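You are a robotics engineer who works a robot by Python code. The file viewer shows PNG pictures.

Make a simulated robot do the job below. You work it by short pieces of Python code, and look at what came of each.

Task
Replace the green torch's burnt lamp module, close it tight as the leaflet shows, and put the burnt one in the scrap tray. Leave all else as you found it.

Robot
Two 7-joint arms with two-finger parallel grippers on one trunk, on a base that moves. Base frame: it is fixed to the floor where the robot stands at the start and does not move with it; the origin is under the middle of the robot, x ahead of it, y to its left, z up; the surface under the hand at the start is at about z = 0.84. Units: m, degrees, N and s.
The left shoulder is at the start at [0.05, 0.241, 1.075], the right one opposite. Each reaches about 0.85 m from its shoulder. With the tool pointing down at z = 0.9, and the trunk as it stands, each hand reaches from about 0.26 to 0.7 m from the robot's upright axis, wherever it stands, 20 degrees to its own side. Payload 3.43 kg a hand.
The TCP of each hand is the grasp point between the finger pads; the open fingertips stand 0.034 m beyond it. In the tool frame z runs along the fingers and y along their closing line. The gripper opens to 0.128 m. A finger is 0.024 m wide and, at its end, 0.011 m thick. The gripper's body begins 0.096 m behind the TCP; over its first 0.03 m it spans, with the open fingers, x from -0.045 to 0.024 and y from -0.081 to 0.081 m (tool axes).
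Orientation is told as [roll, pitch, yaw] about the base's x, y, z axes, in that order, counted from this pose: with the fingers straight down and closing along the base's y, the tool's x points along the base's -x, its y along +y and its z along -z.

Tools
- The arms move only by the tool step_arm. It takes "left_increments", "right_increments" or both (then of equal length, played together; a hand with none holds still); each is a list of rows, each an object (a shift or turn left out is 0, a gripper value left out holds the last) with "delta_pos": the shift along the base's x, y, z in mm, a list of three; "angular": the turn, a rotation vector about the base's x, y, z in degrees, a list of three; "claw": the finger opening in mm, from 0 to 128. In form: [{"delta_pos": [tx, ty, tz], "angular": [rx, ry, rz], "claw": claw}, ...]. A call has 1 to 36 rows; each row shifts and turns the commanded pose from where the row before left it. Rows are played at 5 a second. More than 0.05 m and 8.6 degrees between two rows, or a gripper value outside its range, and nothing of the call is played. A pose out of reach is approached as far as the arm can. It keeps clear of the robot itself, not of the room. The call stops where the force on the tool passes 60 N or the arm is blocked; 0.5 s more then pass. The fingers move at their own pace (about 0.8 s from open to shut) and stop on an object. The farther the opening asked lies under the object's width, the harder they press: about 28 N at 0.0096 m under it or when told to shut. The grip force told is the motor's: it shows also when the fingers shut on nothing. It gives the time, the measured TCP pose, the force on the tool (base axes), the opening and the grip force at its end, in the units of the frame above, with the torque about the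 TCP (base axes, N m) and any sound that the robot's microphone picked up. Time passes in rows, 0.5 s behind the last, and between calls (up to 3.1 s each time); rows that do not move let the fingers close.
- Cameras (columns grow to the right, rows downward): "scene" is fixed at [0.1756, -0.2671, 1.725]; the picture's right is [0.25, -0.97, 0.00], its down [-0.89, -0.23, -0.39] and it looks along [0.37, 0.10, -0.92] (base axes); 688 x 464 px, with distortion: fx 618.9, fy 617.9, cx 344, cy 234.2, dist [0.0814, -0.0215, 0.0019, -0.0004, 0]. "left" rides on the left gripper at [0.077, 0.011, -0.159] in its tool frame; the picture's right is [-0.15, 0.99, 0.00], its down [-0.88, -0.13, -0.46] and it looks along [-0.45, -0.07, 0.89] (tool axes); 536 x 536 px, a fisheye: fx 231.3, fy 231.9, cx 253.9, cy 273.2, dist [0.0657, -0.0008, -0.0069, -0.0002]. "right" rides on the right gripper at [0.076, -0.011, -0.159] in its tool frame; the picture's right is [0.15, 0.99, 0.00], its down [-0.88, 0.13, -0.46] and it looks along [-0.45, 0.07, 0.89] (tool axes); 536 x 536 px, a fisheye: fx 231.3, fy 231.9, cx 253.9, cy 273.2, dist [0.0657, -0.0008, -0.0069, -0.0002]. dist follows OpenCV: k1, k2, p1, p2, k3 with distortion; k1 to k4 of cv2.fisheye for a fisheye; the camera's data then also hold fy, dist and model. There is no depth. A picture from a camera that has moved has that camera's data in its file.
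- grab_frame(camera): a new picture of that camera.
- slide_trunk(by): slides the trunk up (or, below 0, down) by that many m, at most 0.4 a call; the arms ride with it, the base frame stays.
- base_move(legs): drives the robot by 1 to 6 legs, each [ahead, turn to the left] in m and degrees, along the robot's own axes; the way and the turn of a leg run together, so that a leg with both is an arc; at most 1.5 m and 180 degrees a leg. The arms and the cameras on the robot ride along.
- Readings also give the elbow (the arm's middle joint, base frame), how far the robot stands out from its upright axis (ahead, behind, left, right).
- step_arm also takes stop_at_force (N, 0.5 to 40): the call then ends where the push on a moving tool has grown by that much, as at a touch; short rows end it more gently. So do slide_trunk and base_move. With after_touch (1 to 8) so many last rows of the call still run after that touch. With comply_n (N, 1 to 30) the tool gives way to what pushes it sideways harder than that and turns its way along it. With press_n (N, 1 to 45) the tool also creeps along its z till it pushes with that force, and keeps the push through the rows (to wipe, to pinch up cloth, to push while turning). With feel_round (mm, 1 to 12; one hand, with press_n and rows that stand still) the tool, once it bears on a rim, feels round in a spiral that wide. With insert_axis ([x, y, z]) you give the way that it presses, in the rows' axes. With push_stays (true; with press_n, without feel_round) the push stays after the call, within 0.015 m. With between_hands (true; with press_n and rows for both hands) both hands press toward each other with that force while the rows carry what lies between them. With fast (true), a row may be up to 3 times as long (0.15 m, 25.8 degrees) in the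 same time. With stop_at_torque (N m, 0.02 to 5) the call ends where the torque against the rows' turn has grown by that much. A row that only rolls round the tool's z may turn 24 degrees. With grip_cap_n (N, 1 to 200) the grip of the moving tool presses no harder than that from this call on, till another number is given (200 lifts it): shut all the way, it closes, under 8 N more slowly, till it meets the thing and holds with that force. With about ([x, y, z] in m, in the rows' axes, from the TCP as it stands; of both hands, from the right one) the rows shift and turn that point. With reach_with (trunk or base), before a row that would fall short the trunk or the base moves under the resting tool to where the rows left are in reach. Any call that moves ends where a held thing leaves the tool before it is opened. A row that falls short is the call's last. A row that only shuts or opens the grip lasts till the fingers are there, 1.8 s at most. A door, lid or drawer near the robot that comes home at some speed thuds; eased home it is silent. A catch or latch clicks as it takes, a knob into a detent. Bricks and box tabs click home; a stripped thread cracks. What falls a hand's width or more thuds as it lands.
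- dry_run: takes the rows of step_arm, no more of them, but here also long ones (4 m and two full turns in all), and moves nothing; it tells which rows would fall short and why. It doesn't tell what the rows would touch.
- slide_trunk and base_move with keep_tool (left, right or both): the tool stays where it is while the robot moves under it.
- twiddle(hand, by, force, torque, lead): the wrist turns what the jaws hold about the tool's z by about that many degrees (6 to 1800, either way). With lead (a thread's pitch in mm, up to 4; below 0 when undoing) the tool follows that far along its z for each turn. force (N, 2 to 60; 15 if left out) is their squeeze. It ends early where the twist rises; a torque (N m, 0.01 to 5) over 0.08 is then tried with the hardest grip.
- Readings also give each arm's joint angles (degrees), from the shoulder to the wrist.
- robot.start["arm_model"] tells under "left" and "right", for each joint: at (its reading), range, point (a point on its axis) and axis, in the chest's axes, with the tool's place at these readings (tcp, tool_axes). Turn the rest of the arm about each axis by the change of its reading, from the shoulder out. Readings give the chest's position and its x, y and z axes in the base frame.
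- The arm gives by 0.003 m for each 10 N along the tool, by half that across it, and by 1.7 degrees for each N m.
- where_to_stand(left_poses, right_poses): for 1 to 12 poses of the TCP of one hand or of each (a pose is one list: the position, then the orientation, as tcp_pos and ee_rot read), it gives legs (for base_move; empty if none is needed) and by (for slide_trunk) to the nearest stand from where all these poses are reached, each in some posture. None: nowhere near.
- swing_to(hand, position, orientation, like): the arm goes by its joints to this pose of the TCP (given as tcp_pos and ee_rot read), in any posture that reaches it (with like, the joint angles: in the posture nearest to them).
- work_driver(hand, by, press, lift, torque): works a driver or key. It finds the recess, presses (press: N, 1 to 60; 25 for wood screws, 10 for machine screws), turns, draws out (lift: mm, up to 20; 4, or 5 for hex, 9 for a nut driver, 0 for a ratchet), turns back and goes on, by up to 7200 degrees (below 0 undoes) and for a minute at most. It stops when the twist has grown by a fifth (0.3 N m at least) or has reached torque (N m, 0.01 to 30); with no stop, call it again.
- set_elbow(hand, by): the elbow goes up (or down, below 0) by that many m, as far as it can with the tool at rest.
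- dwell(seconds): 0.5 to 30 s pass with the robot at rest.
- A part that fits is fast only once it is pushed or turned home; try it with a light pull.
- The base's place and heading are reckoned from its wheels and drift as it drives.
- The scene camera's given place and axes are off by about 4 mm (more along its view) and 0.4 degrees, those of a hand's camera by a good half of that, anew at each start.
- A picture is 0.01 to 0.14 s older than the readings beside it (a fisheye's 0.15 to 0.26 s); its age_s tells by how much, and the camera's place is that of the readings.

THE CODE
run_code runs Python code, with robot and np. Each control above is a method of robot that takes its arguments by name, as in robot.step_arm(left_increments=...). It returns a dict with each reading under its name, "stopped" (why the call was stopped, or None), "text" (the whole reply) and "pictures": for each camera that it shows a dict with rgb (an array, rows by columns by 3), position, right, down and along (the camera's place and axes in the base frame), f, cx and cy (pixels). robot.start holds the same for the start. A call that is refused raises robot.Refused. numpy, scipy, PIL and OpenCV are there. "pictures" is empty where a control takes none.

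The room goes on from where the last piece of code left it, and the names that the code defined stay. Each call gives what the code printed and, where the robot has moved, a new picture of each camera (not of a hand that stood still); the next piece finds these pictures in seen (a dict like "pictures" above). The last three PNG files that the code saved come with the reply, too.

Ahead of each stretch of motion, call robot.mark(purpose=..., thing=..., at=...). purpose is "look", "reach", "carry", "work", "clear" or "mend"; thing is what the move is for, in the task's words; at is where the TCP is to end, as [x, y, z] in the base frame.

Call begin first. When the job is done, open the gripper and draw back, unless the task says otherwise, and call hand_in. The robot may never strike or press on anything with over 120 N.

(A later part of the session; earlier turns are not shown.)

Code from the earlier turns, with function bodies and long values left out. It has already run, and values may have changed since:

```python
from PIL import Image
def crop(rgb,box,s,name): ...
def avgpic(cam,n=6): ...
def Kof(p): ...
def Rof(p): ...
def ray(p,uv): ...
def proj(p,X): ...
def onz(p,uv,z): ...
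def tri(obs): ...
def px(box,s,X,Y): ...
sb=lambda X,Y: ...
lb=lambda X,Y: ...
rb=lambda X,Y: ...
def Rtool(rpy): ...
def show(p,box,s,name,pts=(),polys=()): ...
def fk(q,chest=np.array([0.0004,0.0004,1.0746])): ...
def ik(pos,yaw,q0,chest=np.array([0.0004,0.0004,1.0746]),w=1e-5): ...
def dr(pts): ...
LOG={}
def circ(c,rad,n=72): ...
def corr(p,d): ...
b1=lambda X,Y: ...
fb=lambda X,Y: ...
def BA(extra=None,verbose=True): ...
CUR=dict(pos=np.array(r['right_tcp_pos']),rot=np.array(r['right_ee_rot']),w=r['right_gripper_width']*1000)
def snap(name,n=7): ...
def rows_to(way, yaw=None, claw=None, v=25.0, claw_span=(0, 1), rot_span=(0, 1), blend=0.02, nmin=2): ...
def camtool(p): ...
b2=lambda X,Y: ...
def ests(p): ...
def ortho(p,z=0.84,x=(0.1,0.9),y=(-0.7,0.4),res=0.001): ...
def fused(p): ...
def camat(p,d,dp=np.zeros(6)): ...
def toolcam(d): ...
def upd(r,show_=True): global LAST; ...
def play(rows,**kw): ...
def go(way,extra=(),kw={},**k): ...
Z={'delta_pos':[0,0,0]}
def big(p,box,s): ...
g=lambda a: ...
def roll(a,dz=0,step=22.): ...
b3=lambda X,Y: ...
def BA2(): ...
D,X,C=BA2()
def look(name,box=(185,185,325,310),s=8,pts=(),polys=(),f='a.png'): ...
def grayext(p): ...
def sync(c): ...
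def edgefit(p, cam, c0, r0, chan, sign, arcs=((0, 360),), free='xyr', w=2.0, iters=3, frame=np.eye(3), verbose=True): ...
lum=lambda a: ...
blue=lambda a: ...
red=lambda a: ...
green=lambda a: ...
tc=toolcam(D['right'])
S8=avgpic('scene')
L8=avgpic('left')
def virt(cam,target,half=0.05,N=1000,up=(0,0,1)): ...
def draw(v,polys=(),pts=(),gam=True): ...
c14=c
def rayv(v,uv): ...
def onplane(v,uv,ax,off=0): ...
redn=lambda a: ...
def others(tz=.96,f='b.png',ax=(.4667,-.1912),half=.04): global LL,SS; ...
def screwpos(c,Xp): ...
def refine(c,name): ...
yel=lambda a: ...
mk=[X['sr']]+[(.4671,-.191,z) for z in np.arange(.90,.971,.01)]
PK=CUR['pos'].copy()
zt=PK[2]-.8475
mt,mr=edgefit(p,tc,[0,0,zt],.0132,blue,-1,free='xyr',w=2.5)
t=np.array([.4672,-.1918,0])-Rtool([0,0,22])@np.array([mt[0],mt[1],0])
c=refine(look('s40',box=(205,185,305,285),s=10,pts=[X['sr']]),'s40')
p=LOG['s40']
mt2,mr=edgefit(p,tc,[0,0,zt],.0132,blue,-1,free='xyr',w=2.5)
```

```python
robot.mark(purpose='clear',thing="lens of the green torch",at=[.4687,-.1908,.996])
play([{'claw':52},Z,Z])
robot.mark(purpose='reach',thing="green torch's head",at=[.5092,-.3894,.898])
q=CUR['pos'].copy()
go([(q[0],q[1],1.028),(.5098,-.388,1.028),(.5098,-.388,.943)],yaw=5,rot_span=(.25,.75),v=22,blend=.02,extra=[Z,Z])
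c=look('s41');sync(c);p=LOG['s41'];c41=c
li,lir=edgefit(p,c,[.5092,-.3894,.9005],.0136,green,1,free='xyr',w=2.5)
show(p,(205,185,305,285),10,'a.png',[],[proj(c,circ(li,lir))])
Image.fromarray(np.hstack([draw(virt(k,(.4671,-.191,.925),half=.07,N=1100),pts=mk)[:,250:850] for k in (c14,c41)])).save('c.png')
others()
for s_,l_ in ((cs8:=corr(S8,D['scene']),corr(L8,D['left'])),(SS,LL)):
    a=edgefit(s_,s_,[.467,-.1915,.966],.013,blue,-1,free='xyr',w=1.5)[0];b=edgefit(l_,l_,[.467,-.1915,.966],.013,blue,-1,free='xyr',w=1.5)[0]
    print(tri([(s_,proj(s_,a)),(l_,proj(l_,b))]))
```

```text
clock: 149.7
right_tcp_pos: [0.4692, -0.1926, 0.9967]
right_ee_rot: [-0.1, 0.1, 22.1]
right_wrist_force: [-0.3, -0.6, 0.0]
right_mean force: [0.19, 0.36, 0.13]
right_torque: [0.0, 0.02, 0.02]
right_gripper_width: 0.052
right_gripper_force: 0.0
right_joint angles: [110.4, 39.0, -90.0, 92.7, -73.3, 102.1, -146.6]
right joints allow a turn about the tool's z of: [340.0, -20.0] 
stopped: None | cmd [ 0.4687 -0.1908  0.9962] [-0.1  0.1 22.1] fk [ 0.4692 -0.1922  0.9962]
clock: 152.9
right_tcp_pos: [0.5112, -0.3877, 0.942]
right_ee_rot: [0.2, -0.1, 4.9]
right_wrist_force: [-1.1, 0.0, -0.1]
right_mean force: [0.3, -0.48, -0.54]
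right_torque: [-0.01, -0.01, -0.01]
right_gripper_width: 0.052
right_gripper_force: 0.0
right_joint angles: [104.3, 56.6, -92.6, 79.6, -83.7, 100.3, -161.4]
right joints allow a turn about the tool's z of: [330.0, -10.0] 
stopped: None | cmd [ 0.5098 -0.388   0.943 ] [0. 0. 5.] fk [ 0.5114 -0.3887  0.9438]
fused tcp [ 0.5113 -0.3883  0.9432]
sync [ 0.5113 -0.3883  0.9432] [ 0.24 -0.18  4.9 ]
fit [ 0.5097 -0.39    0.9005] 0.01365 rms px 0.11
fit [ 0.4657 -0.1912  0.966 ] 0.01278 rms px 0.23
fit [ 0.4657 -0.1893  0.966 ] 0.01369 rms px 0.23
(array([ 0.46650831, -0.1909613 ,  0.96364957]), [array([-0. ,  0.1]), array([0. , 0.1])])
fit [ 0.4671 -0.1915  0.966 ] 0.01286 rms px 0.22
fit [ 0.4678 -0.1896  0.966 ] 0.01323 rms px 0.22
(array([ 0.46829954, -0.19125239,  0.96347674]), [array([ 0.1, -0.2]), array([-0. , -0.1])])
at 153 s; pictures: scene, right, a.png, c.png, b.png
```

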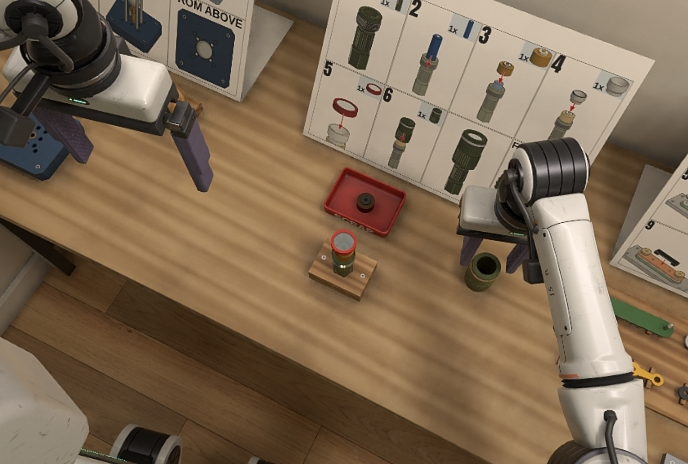

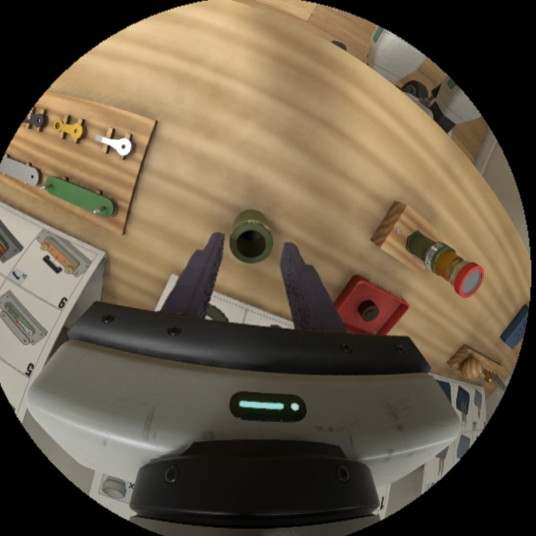

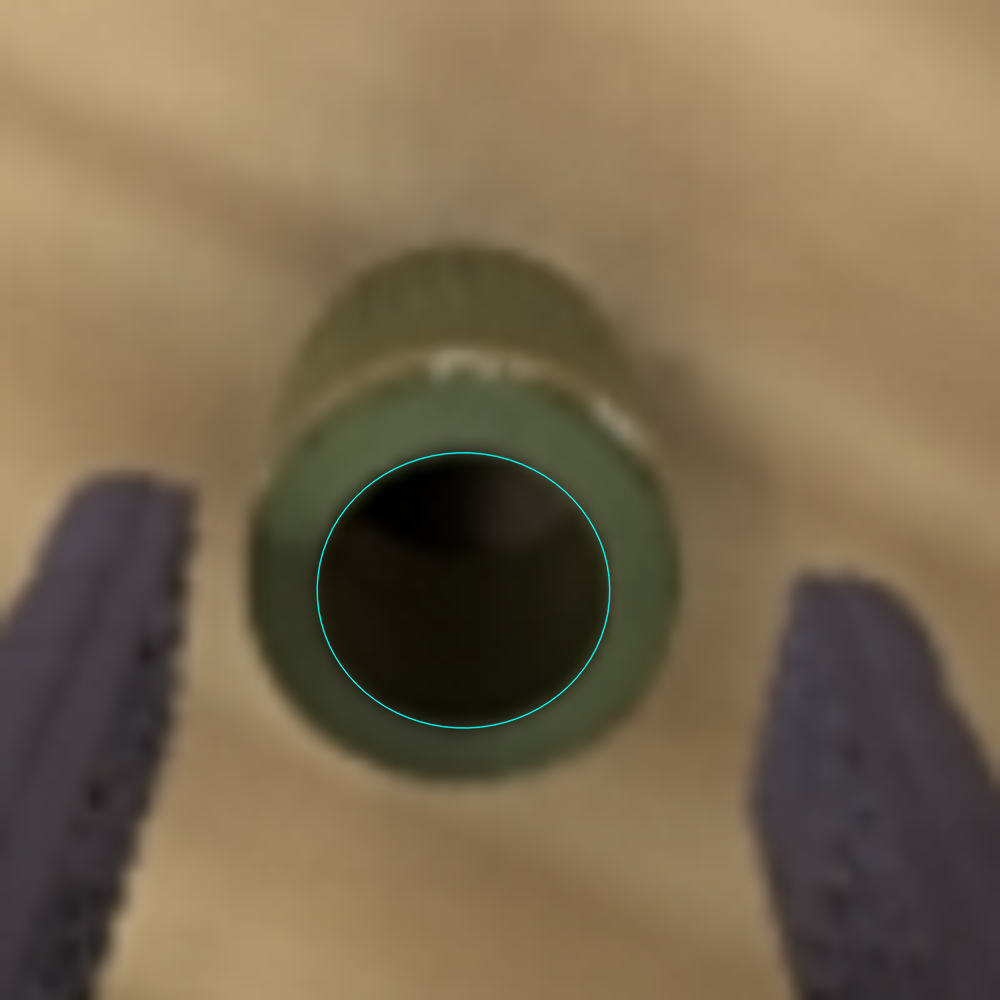

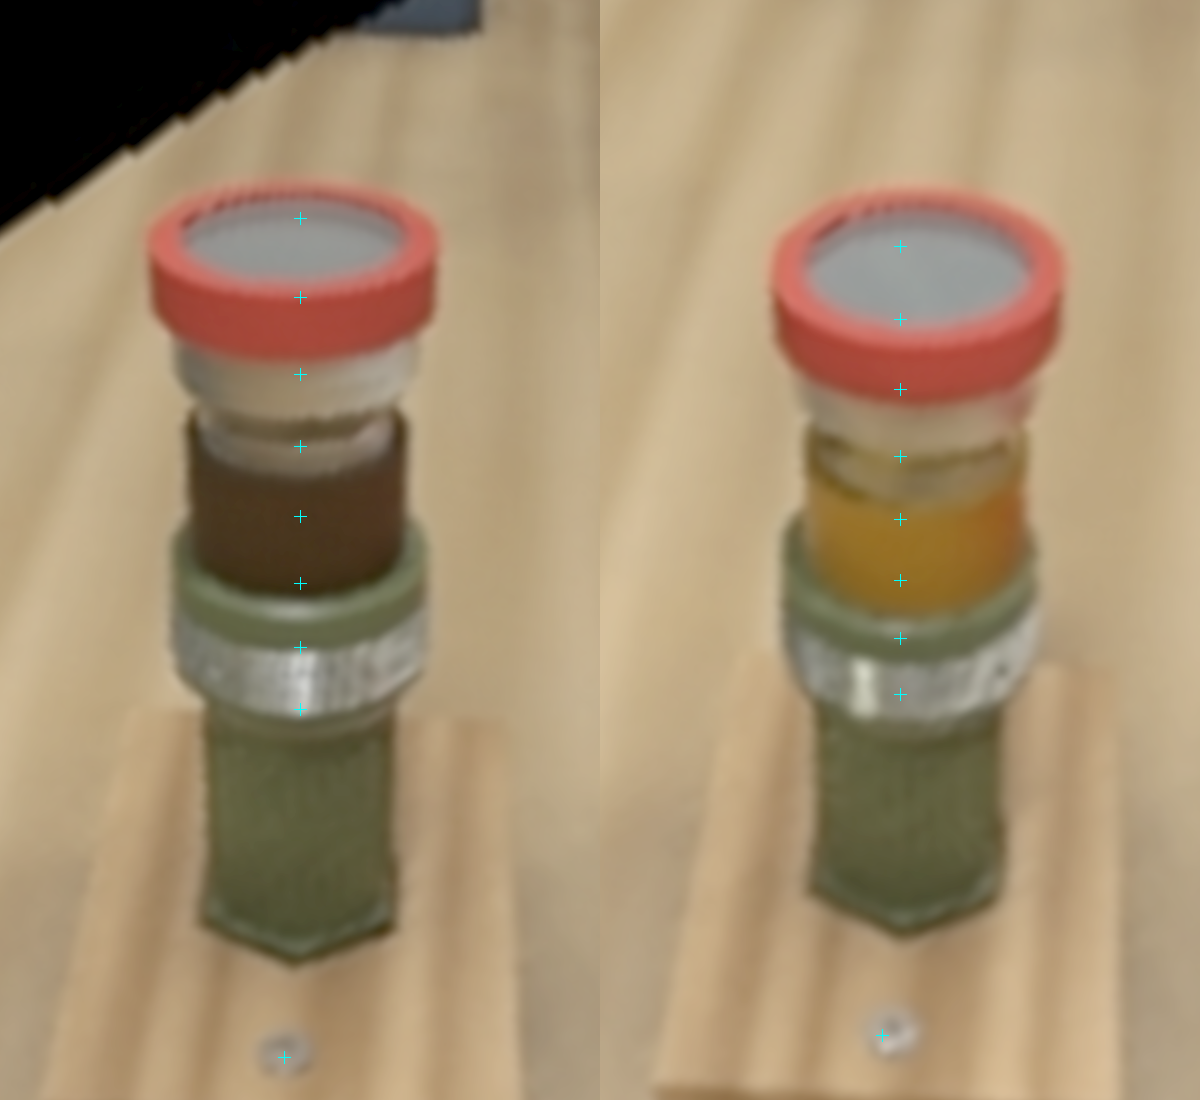

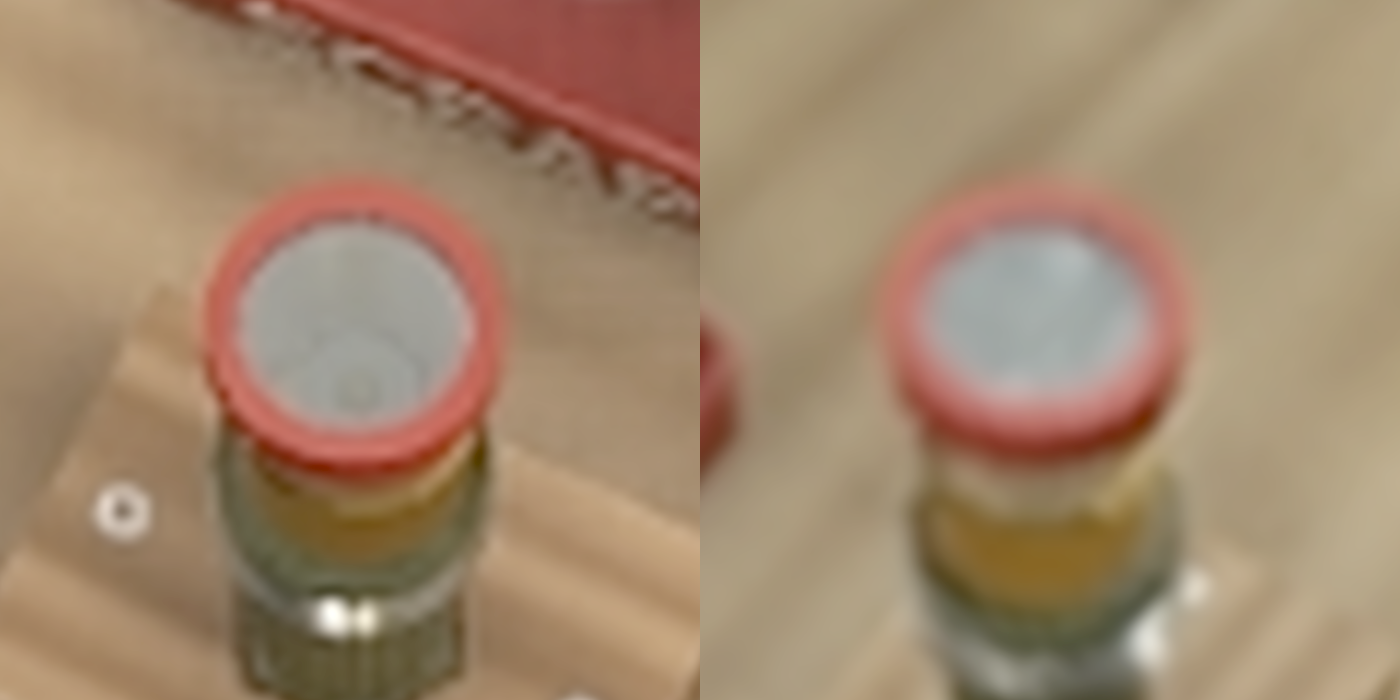

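```python
go([(.5099,-.3897,.8978)],v=11,claw=48,extra=[Z,{'claw':0},Z,Z],kw=dict(grip_cap_n=20))
c=look('s42',f='c.png');sync(c);p=LOG['s42'];PK=CUR['pos'].copy();c42=c
zt=PK[2]-.9005
mt,mr=edgefit(p,tc,[0,0,zt],.0136,green,1,free='xyr',w=2.5)
hax=c['Rt'].T@np.array([0,0,-1.]);hax[1]=0;hbt=mt+hax*.0605;print('bottom in tool',hbt)
assert 0.040<LAST['right_gripper_width']<0.043 and np.abs(mt[:2]).max()<.003
robot.mark(purpose='carry',thing="green torch's head",at=[.4672,-.1911,.974])
t=np.array([.4682,-.192,0])-Rtool([0,0,25])@np.array([hbt[0],hbt[1],0])
go([(PK[0],PK[1],1.055),(t[0],t[1],1.055),(t[0],t[1],1.033)],yaw=25,rot_span=(.45,.85),v=22,blend=.06,extra=[Z,Z])
c=refine(look('s43',box=(185,165,325,290),pts=[X['sr']]),'s43');sync(c);p=LOG['s43']
mt2,mr=edgefit(p,tc,[0,0,zt],.0136,green,1,arcs=((70,290),),free='xyr',w=2.5)
print('head bottom',(c['tcp']+c['Rt']@hbt).round(4),'top',(c['tcp']+c['Rt']@mt).round(4))
others(tz=.975,half=.05)
```

```text
clock: 155.5
right_tcp_pos: [0.5084, -0.3896, 0.8973]
right_ee_rot: [0.2, -0.1, 5.0]
right_wrist_force: [1.6, 0.8, 0.2]
right_mean force: [-0.1, 0.04, 0.2]
right_torque: [0.02, -0.02, 0.01]
right_gripper_width: 0.0411
right_gripper_force: 17.9
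right_joint angles: [101.2, 58.3, -95.8, 82.6, -84.6, 94.1, -160.8]
right joints allow a turn about the tool's z of: [330.0, -10.0] 
stopped: None | cmd [ 0.5099 -0.3897  0.8978] [ 0.2 -0.2  4.9] fk [ 0.5096 -0.3888  0.8988]
fused tcp [ 0.5088 -0.3892  0.8983]
sync [ 0.5088 -0.3892  0.8983] [ 0.21 -0.19  5.  ]
fit [-0.0008  0.0002 -0.0022] 0.01379 rms px 0.12
bottom in tool [-0.00057333  0.00022795  0.05825155]
clock: 159.2
right_tcp_pos: [0.4669, -0.1919, 1.0319]
right_ee_rot: [-0.1, -0.1, 24.9]
right_wrist_force: [-1.2, 0.1, -0.2]
right_mean force: [0.22, 0.26, -1.22]
right_torque: [0.0, 0.0, -0.01]
right_gripper_width: 0.0411
right_gripper_force: 18.2
right_joint angles: [115.9, 37.9, -91.6, 89.7, -69.3, 104.1, -150.8]
right joints allow a turn about the tool's z of: [340.0, -20.0] 
stopped: None | cmd [ 0.4678 -0.1924  1.033 ] [ 0.  0. 25.] fk [ 0.467  -0.1919  1.0332]
fused tcp [ 0.467  -0.1921  1.0328]
screw correction mm [-0.51  0.69  0.  ]
sync [ 0.4665 -0.1915  1.0328] [-0.08 -0.08 24.95]
fit [-0.0008  0.0002 -0.0022] 0.01378 rms px 0.07
head bottom [ 0.4671 -0.1911  0.9745] top [ 0.4671 -0.191   1.035 ]
at 159 s; pictures: scene, right, c.png, a.png, b.png
```

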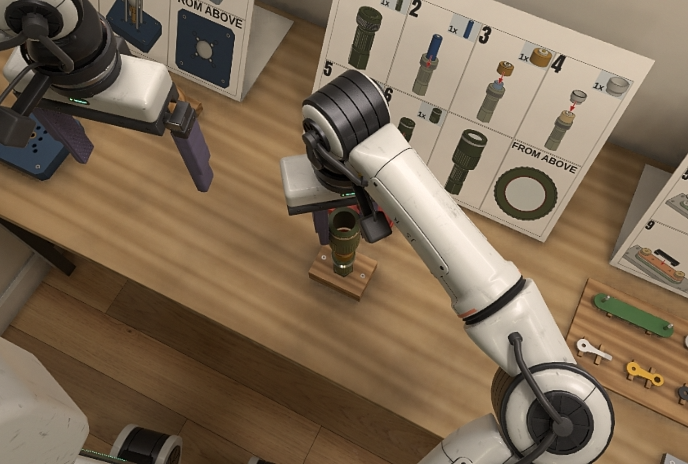

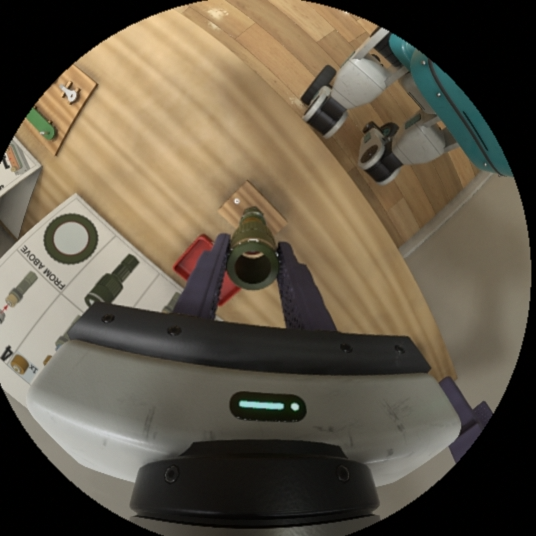

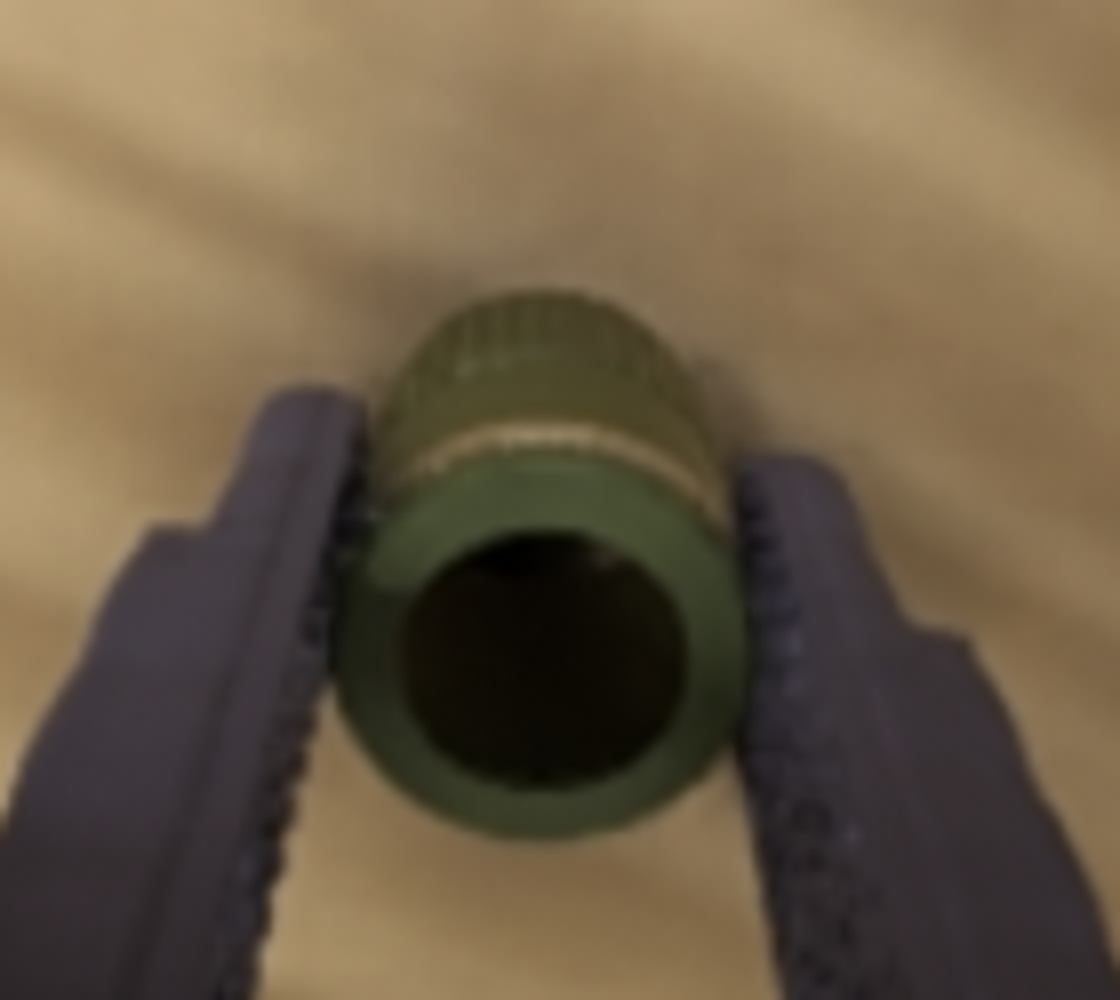

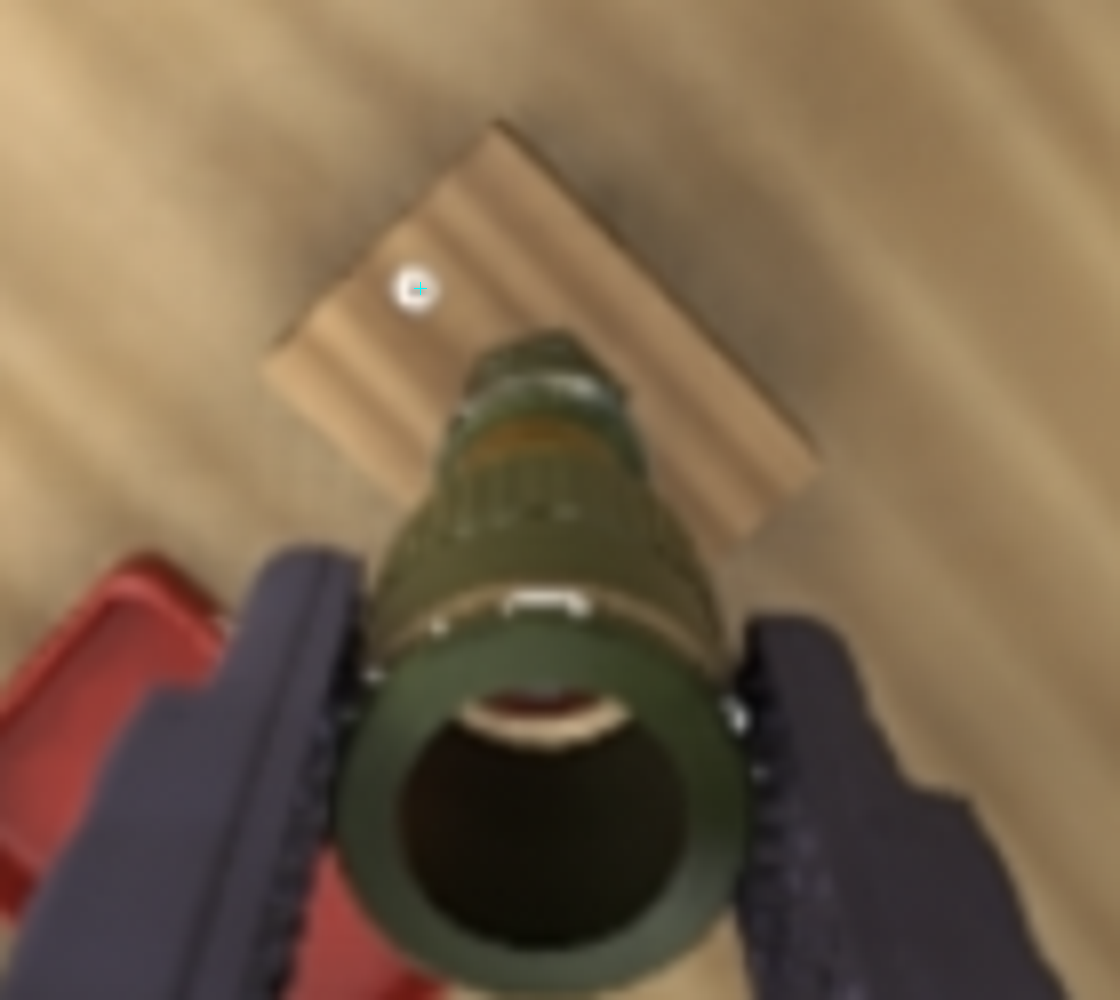

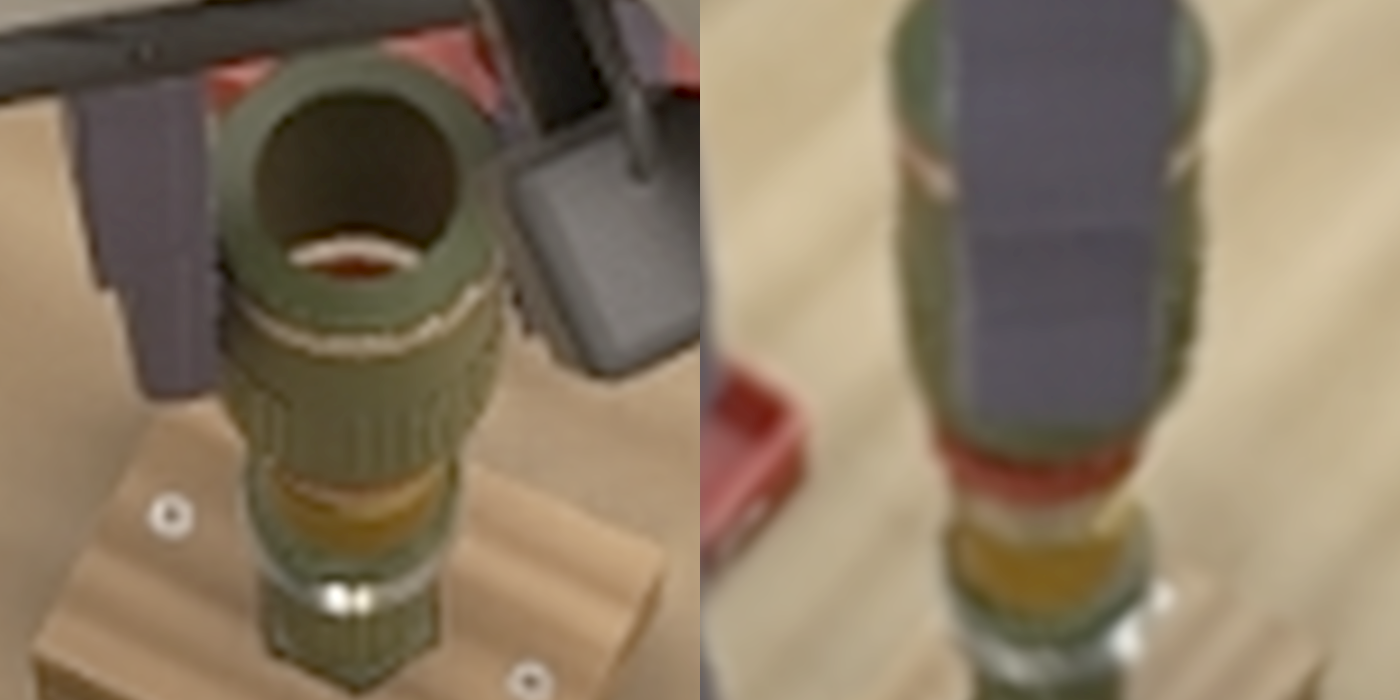

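```python
r=play([{'delta_pos':[.4,.2,-3]},{'delta_pos':[.4,.15,-2.3]},Z])
c=refine(look('s44',box=(215,200,295,280),s=12,pts=[X['sr']]),'s44');sync(c);p=LOG['s44']
print('head bottom',(c['tcp']+c['Rt']@hbt).round(4),'top',(c['tcp']+c['Rt']@mt).round(4))
others(tz=.975,half=.04,ax=(.4682,-.1913))
```

```text
clock: 159.9
right_tcp_pos: [0.4667, -0.1918, 1.0273]
right_ee_rot: [-0.1, -0.1, 24.9]
right_wrist_force: [-0.8, 0.4, -1.0]
right_torque: [-0.01, 0.01, 0.03]
right_gripper_width: 0.0411
right_gripper_force: 18.2
right_joint angles: [115.4, 38.0, -91.8, 90.1, -69.8, 103.6, -150.7]
right joints allow a turn about the tool's z of: [340.0, -20.0] 
stopped: None | cmd [ 0.4673 -0.1911  1.0275] [-0.1 -0.1 24.9] fk [ 0.468  -0.192   1.0279]
fused tcp [ 0.4678 -0.1922  1.0277]
screw correction mm [0.26 0.75 0.  ]
sync [ 0.468  -0.1915  1.0277] [-0.13 -0.11 24.92]
head bottom [ 0.4686 -0.1912  0.9695] top [ 0.4686 -0.191   1.03  ]
at 160 s; pictures: scene, right, a.png, b.png
```

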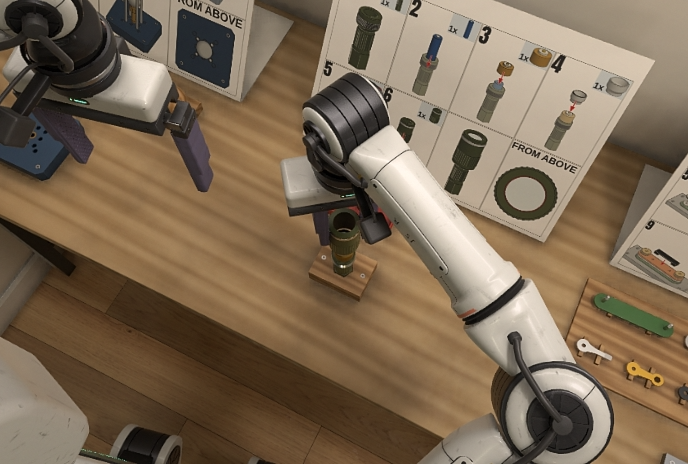

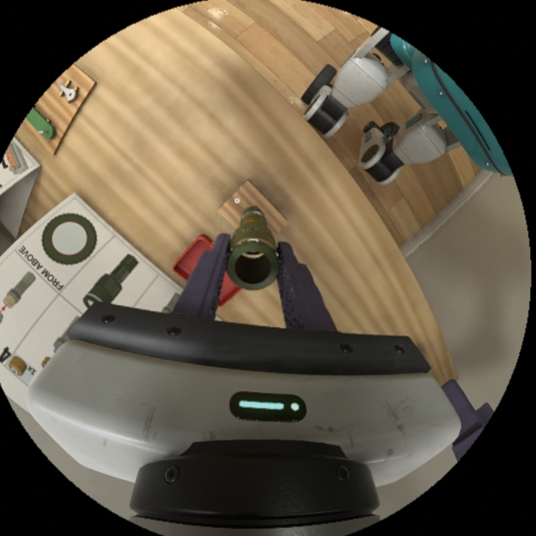

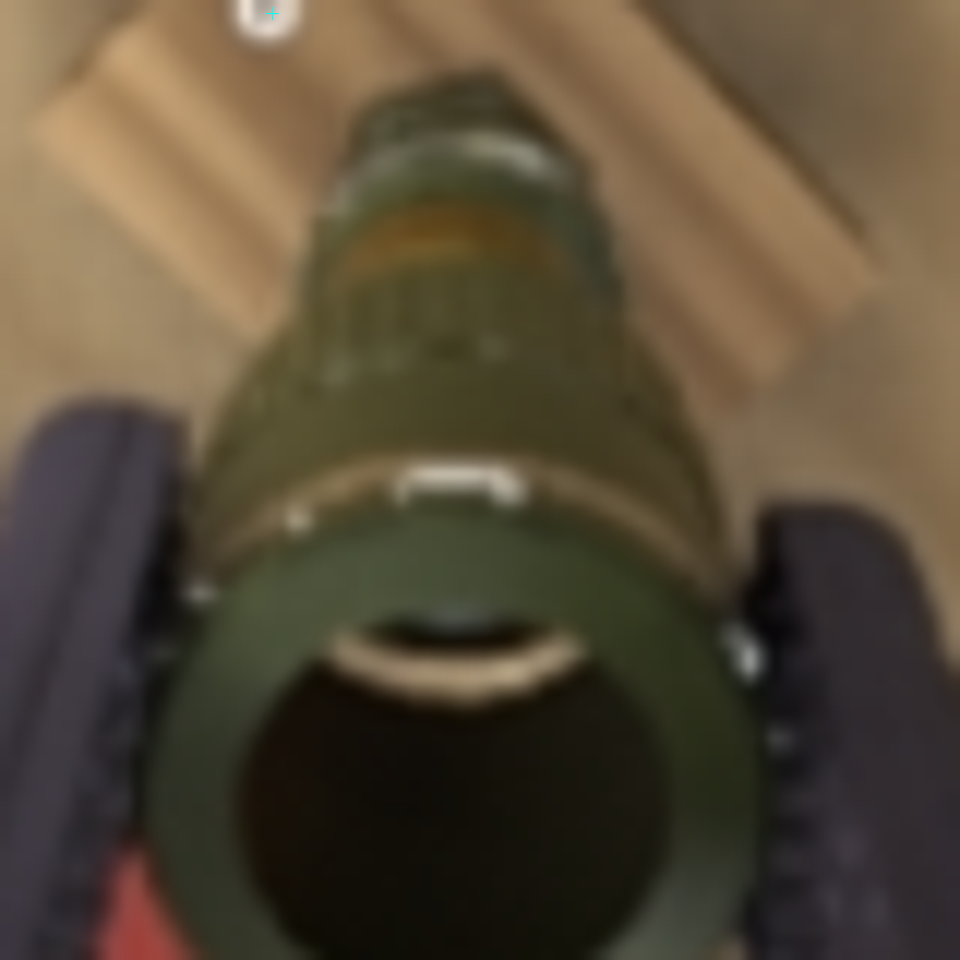

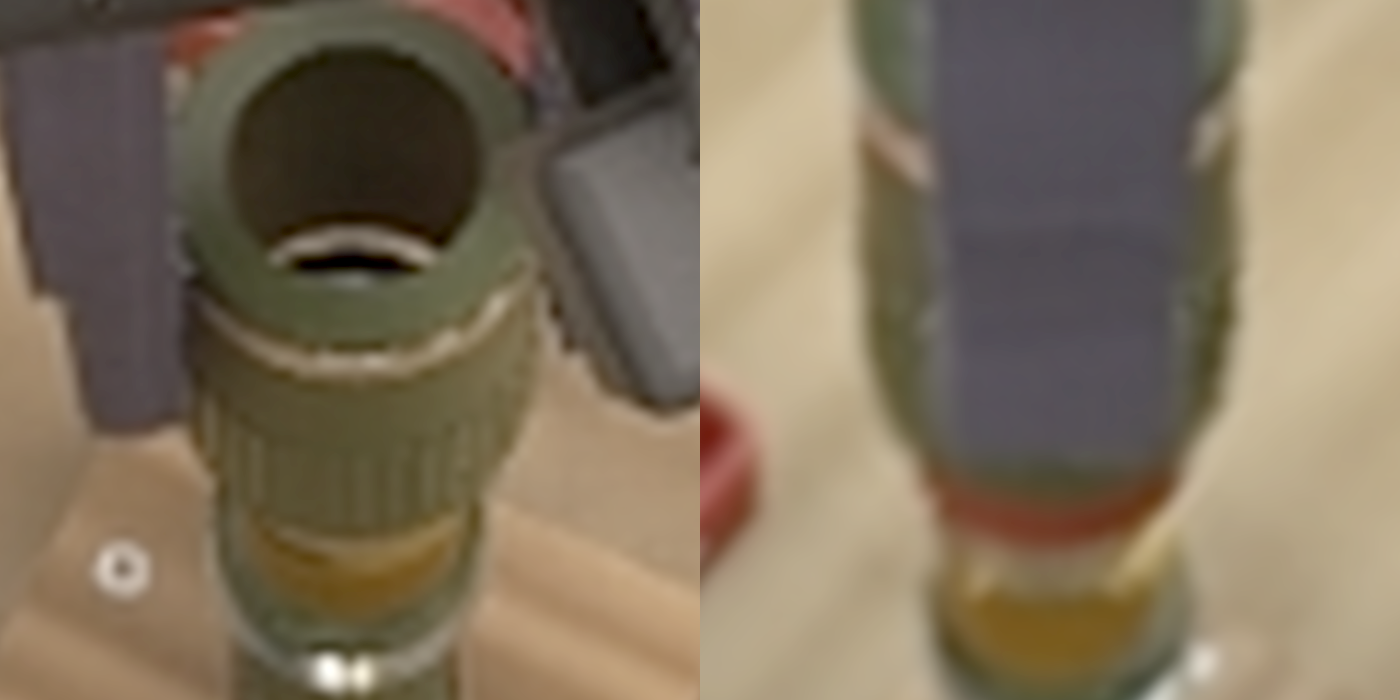

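```python
r=play([{'delta_pos':[-.2,.3,-1.5]}]+[{'delta_pos':[0,0,-1.5]}]*4+[{'delta_pos':[-.1,0,-3.5]}]*9+[Z],stop_at_force=1.5)
c=refine(look('s45',pts=[X['sr']]),'s45');sync(c);p=LOG['s45']
print('head bottom',(c['tcp']+c['Rt']@hbt).round(4),'top',(c['tcp']+c['Rt']@mt).round(4))
others(tz=.945,half=.04,ax=(.4671,-.1912))
```

```text
clock: 163.1
right_tcp_pos: [0.4673, -0.1927, 0.9876]
right_ee_rot: [-0.1, -0.1, 25.0]
right_wrist_force: [0.1, 0.1, 0.1]
right_torque: [0.0, 0.01, 0.0]
right_gripper_width: 0.0411
right_gripper_force: 18.8
right_joint angles: [111.5, 39.9, -92.9, 94.5, -72.7, 99.6, -149.3]
right joints allow a turn about the tool's z of: [340.0, -20.0] 
stopped: None | cmd [ 0.4669 -0.1912  0.9887] [-0.1 -0.1 24.9] fk [ 0.4666 -0.1923  0.9874]
fused tcp [ 0.4663 -0.1926  0.9874]
screw correction mm [1.2  1.09 0.  ]
sync [ 0.4674 -0.1916  0.9874] [-0.12 -0.07 24.98]
head bottom [ 0.4679 -0.1912  0.9292] top [ 0.468  -0.1911  0.9897]
at 163 s; pictures: scene, right, a.png, b.png
```

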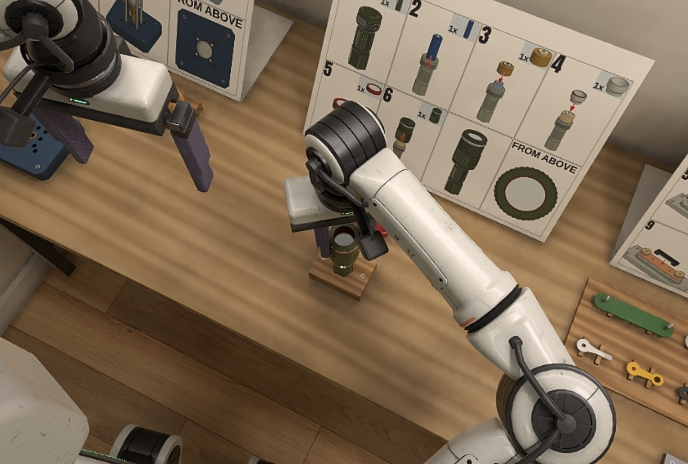

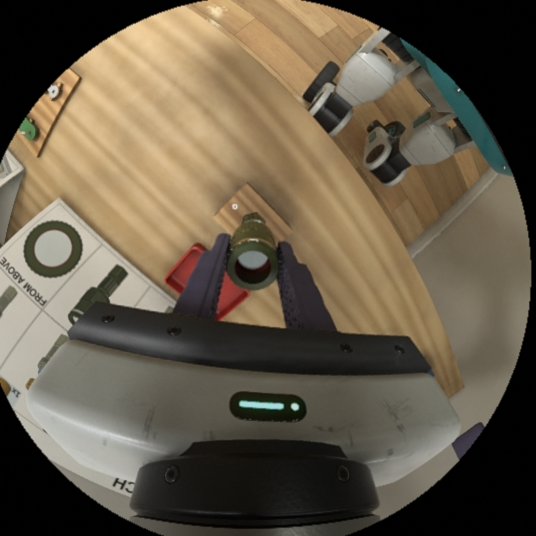

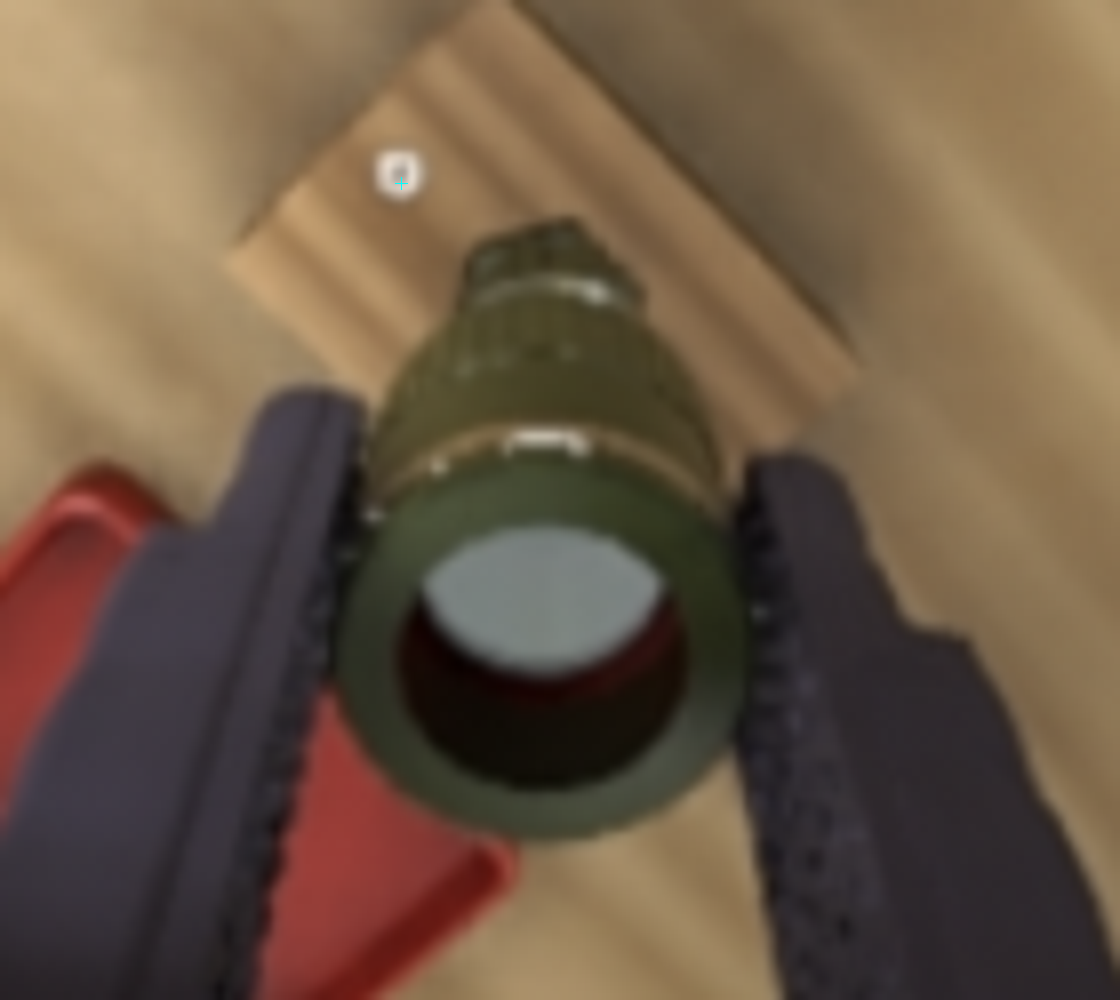

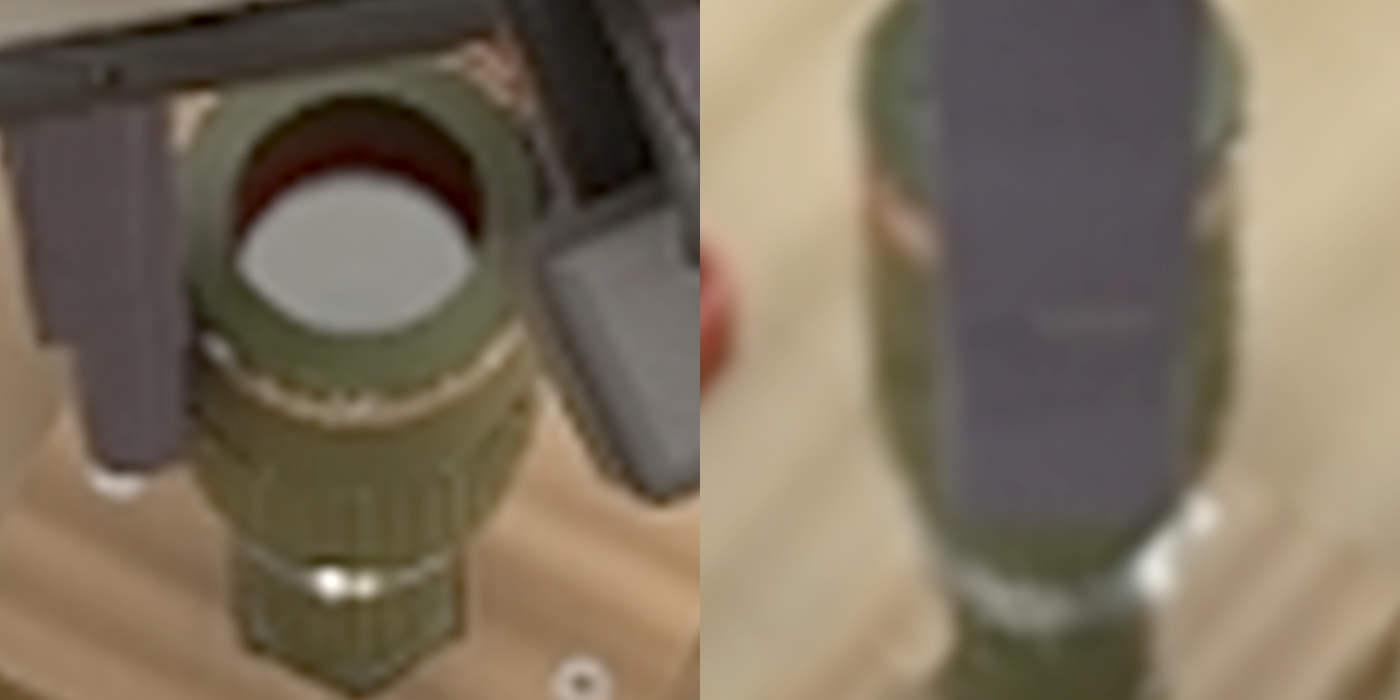

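```python
r=play([{'delta_pos':[-.2,.6,-1.5]}]+[{'delta_pos':[0,0,-1.5]}]*11,stop_at_force=3)
upd(robot.dwell(seconds=.5))
c=refine(look('s46',pts=[X['sr']]),'s46');sync(c);p=LOG['s46']
print('head bottom',(c['tcp']+c['Rt']@hbt).round(4),'top',(c['tcp']+c['Rt']@mt).round(4),grayext(p))
others(tz=.945,half=.04,ax=(.4671,-.1912))
```

```text
clock: 166.0
right_tcp_pos: [0.4683, -0.1924, 0.9735]
right_ee_rot: [-0.1, -0.1, 24.9]
right_wrist_force: [-0.5, -0.4, -0.6]
right_torque: [0.0, 0.0, -0.04]
right_gripper_width: 0.0411
right_gripper_force: 18.4
right_joint angles: [110.1, 40.3, -93.2, 95.5, -73.9, 98.2, -149.0]
right joints allow a turn about the tool's z of: [340.0, -20.0]
stopped in row 12 (right hand): the force on the tool changed by as much as was asked; the commanded pose now lies on the row's line, as far along as the tool got 
stopped: stopped in row 12 (right hand): the force on the tool changed by as much as was asked; the commanded pose now lies on the row's line, as far along as the tool got | cmd [ 0.4672 -0.191   0.9694] [-0.1 -0.1 25. ] fk [ 0.4676 -0.1916  0.9743]
clock: 166.5
right_tcp_pos: [0.4683, -0.1924, 0.9735]
right_ee_rot: [-0.1, -0.2, 24.9]
right_wrist_force: [0.6, -0.2, 0.5]
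right_mean force: [-0.05, -0.36, 0.17]
right_torque: [0.01, -0.01, -0.01]
right_gripper_width: 0.0411
right_gripper_force: 18.2
right_joint angles: [110.1, 40.3, -93.2, 95.5, -73.9, 98.2, -149.0] 
stopped: None | cmd [ 0.4672 -0.191   0.9694] [-0.1 -0.1 25. ] fk [ 0.4676 -0.1916  0.9744]
fused tcp [ 0.468  -0.1921  0.9742]
screw correction mm [-1.26  0.93  0.  ]
sync [ 0.4669 -0.1912  0.9742] [-0.1  -0.18 24.98]
head bottom [ 0.4675 -0.1908  0.916 ] top [ 0.4675 -0.1907  0.9765] 25.5
at 167 s; pictures: scene, right, a.png, b.png
```

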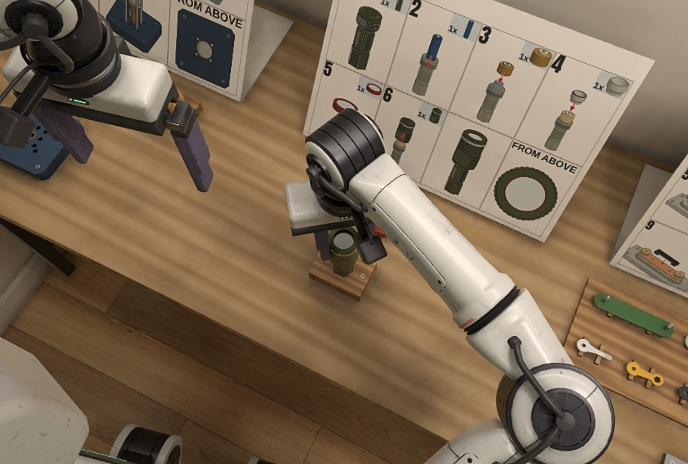

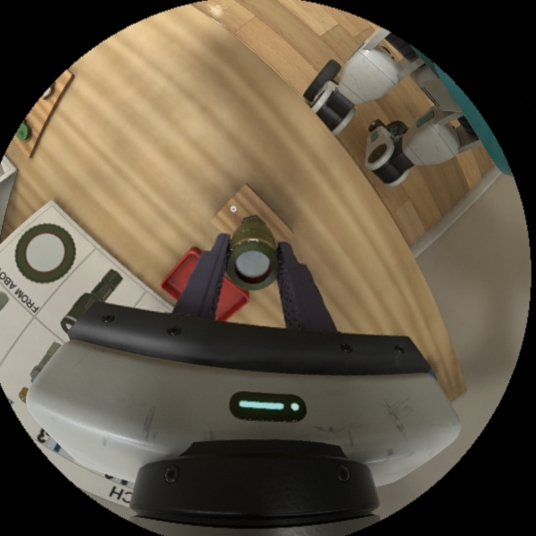

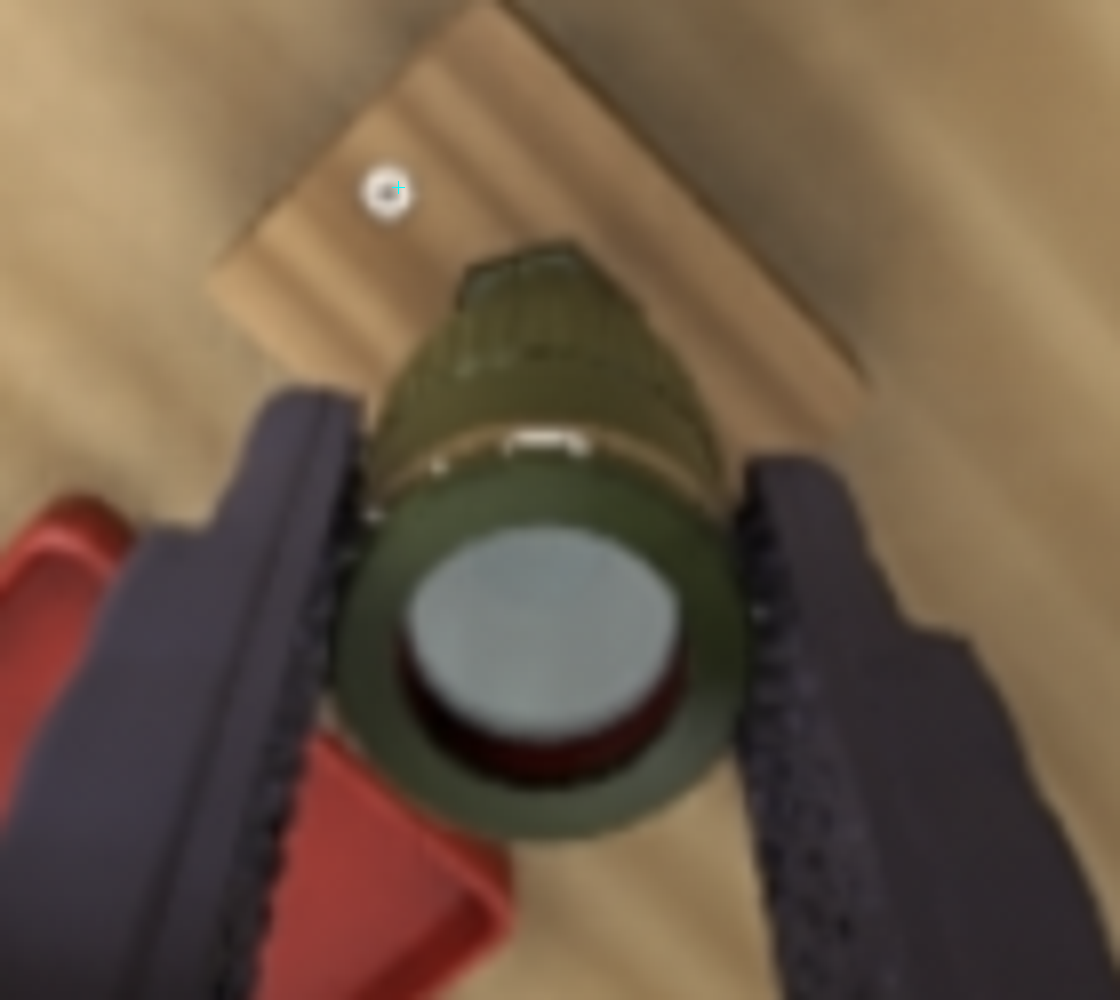

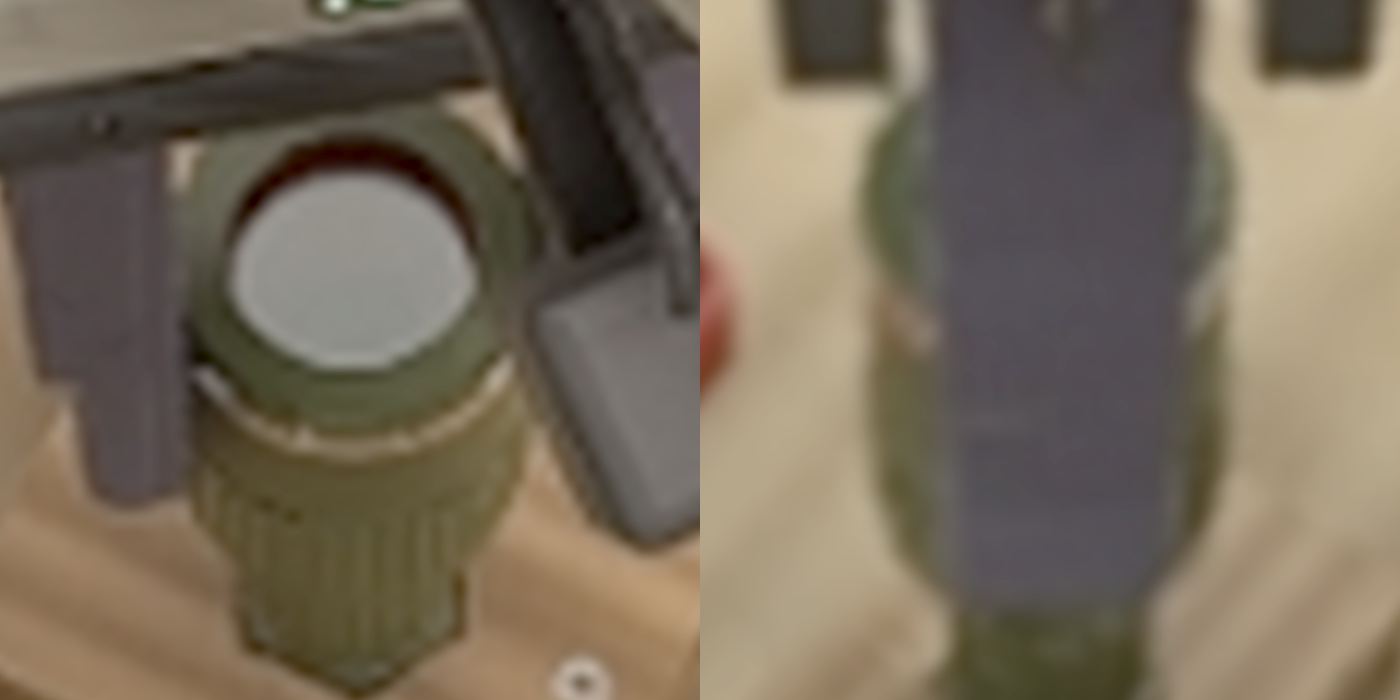

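```python
robot.mark(purpose='work',thing="green torch's head",at=[.4671,-.1911,.967])
r=play([Z]+roll(-300,step=18)+[Z,Z],press_n=4,stop_at_torque=0.15)
c=look('s47',pts=[X['sr']]);p=LOG['s47'];sync(c)
print('top',(c['tcp']+c['Rt']@mt).round(4),grayext(p))
others(tz=.945,half=.04,ax=(.4671,-.1912))
```

```text
clock: 170.9
right_tcp_pos: [0.4668, -0.1925, 0.9744]
right_ee_rot: [-0.2, -0.1, 84.6]
right_wrist_force: [0.9, -0.6, 3.5]
right_mean force: [0.6, -0.56, 3.81]
right_torque: [0.02, 0.01, 0.08]
right_gripper_width: 0.0411
right_gripper_force: 18.4
right_joint angles: [123.8, 37.9, -112.4, 95.7, -64.2, 87.4, 147.3]
right joints allow a turn about the tool's z of: [40.0, -320.0] 
stopped: None | cmd [ 0.4669 -0.1912  0.9742] [-0.1 -0.2 85. ] fk [ 0.4671 -0.1914  0.9726]
fused tcp [ 0.4673 -0.1917  0.9728]
sync [ 0.4673 -0.1917  0.9728] [-0.15 -0.09 84.66]
top [ 0.4672 -0.1909  0.975 ] 27.27
at 171 s; pictures: scene, right, a.png, b.png
```

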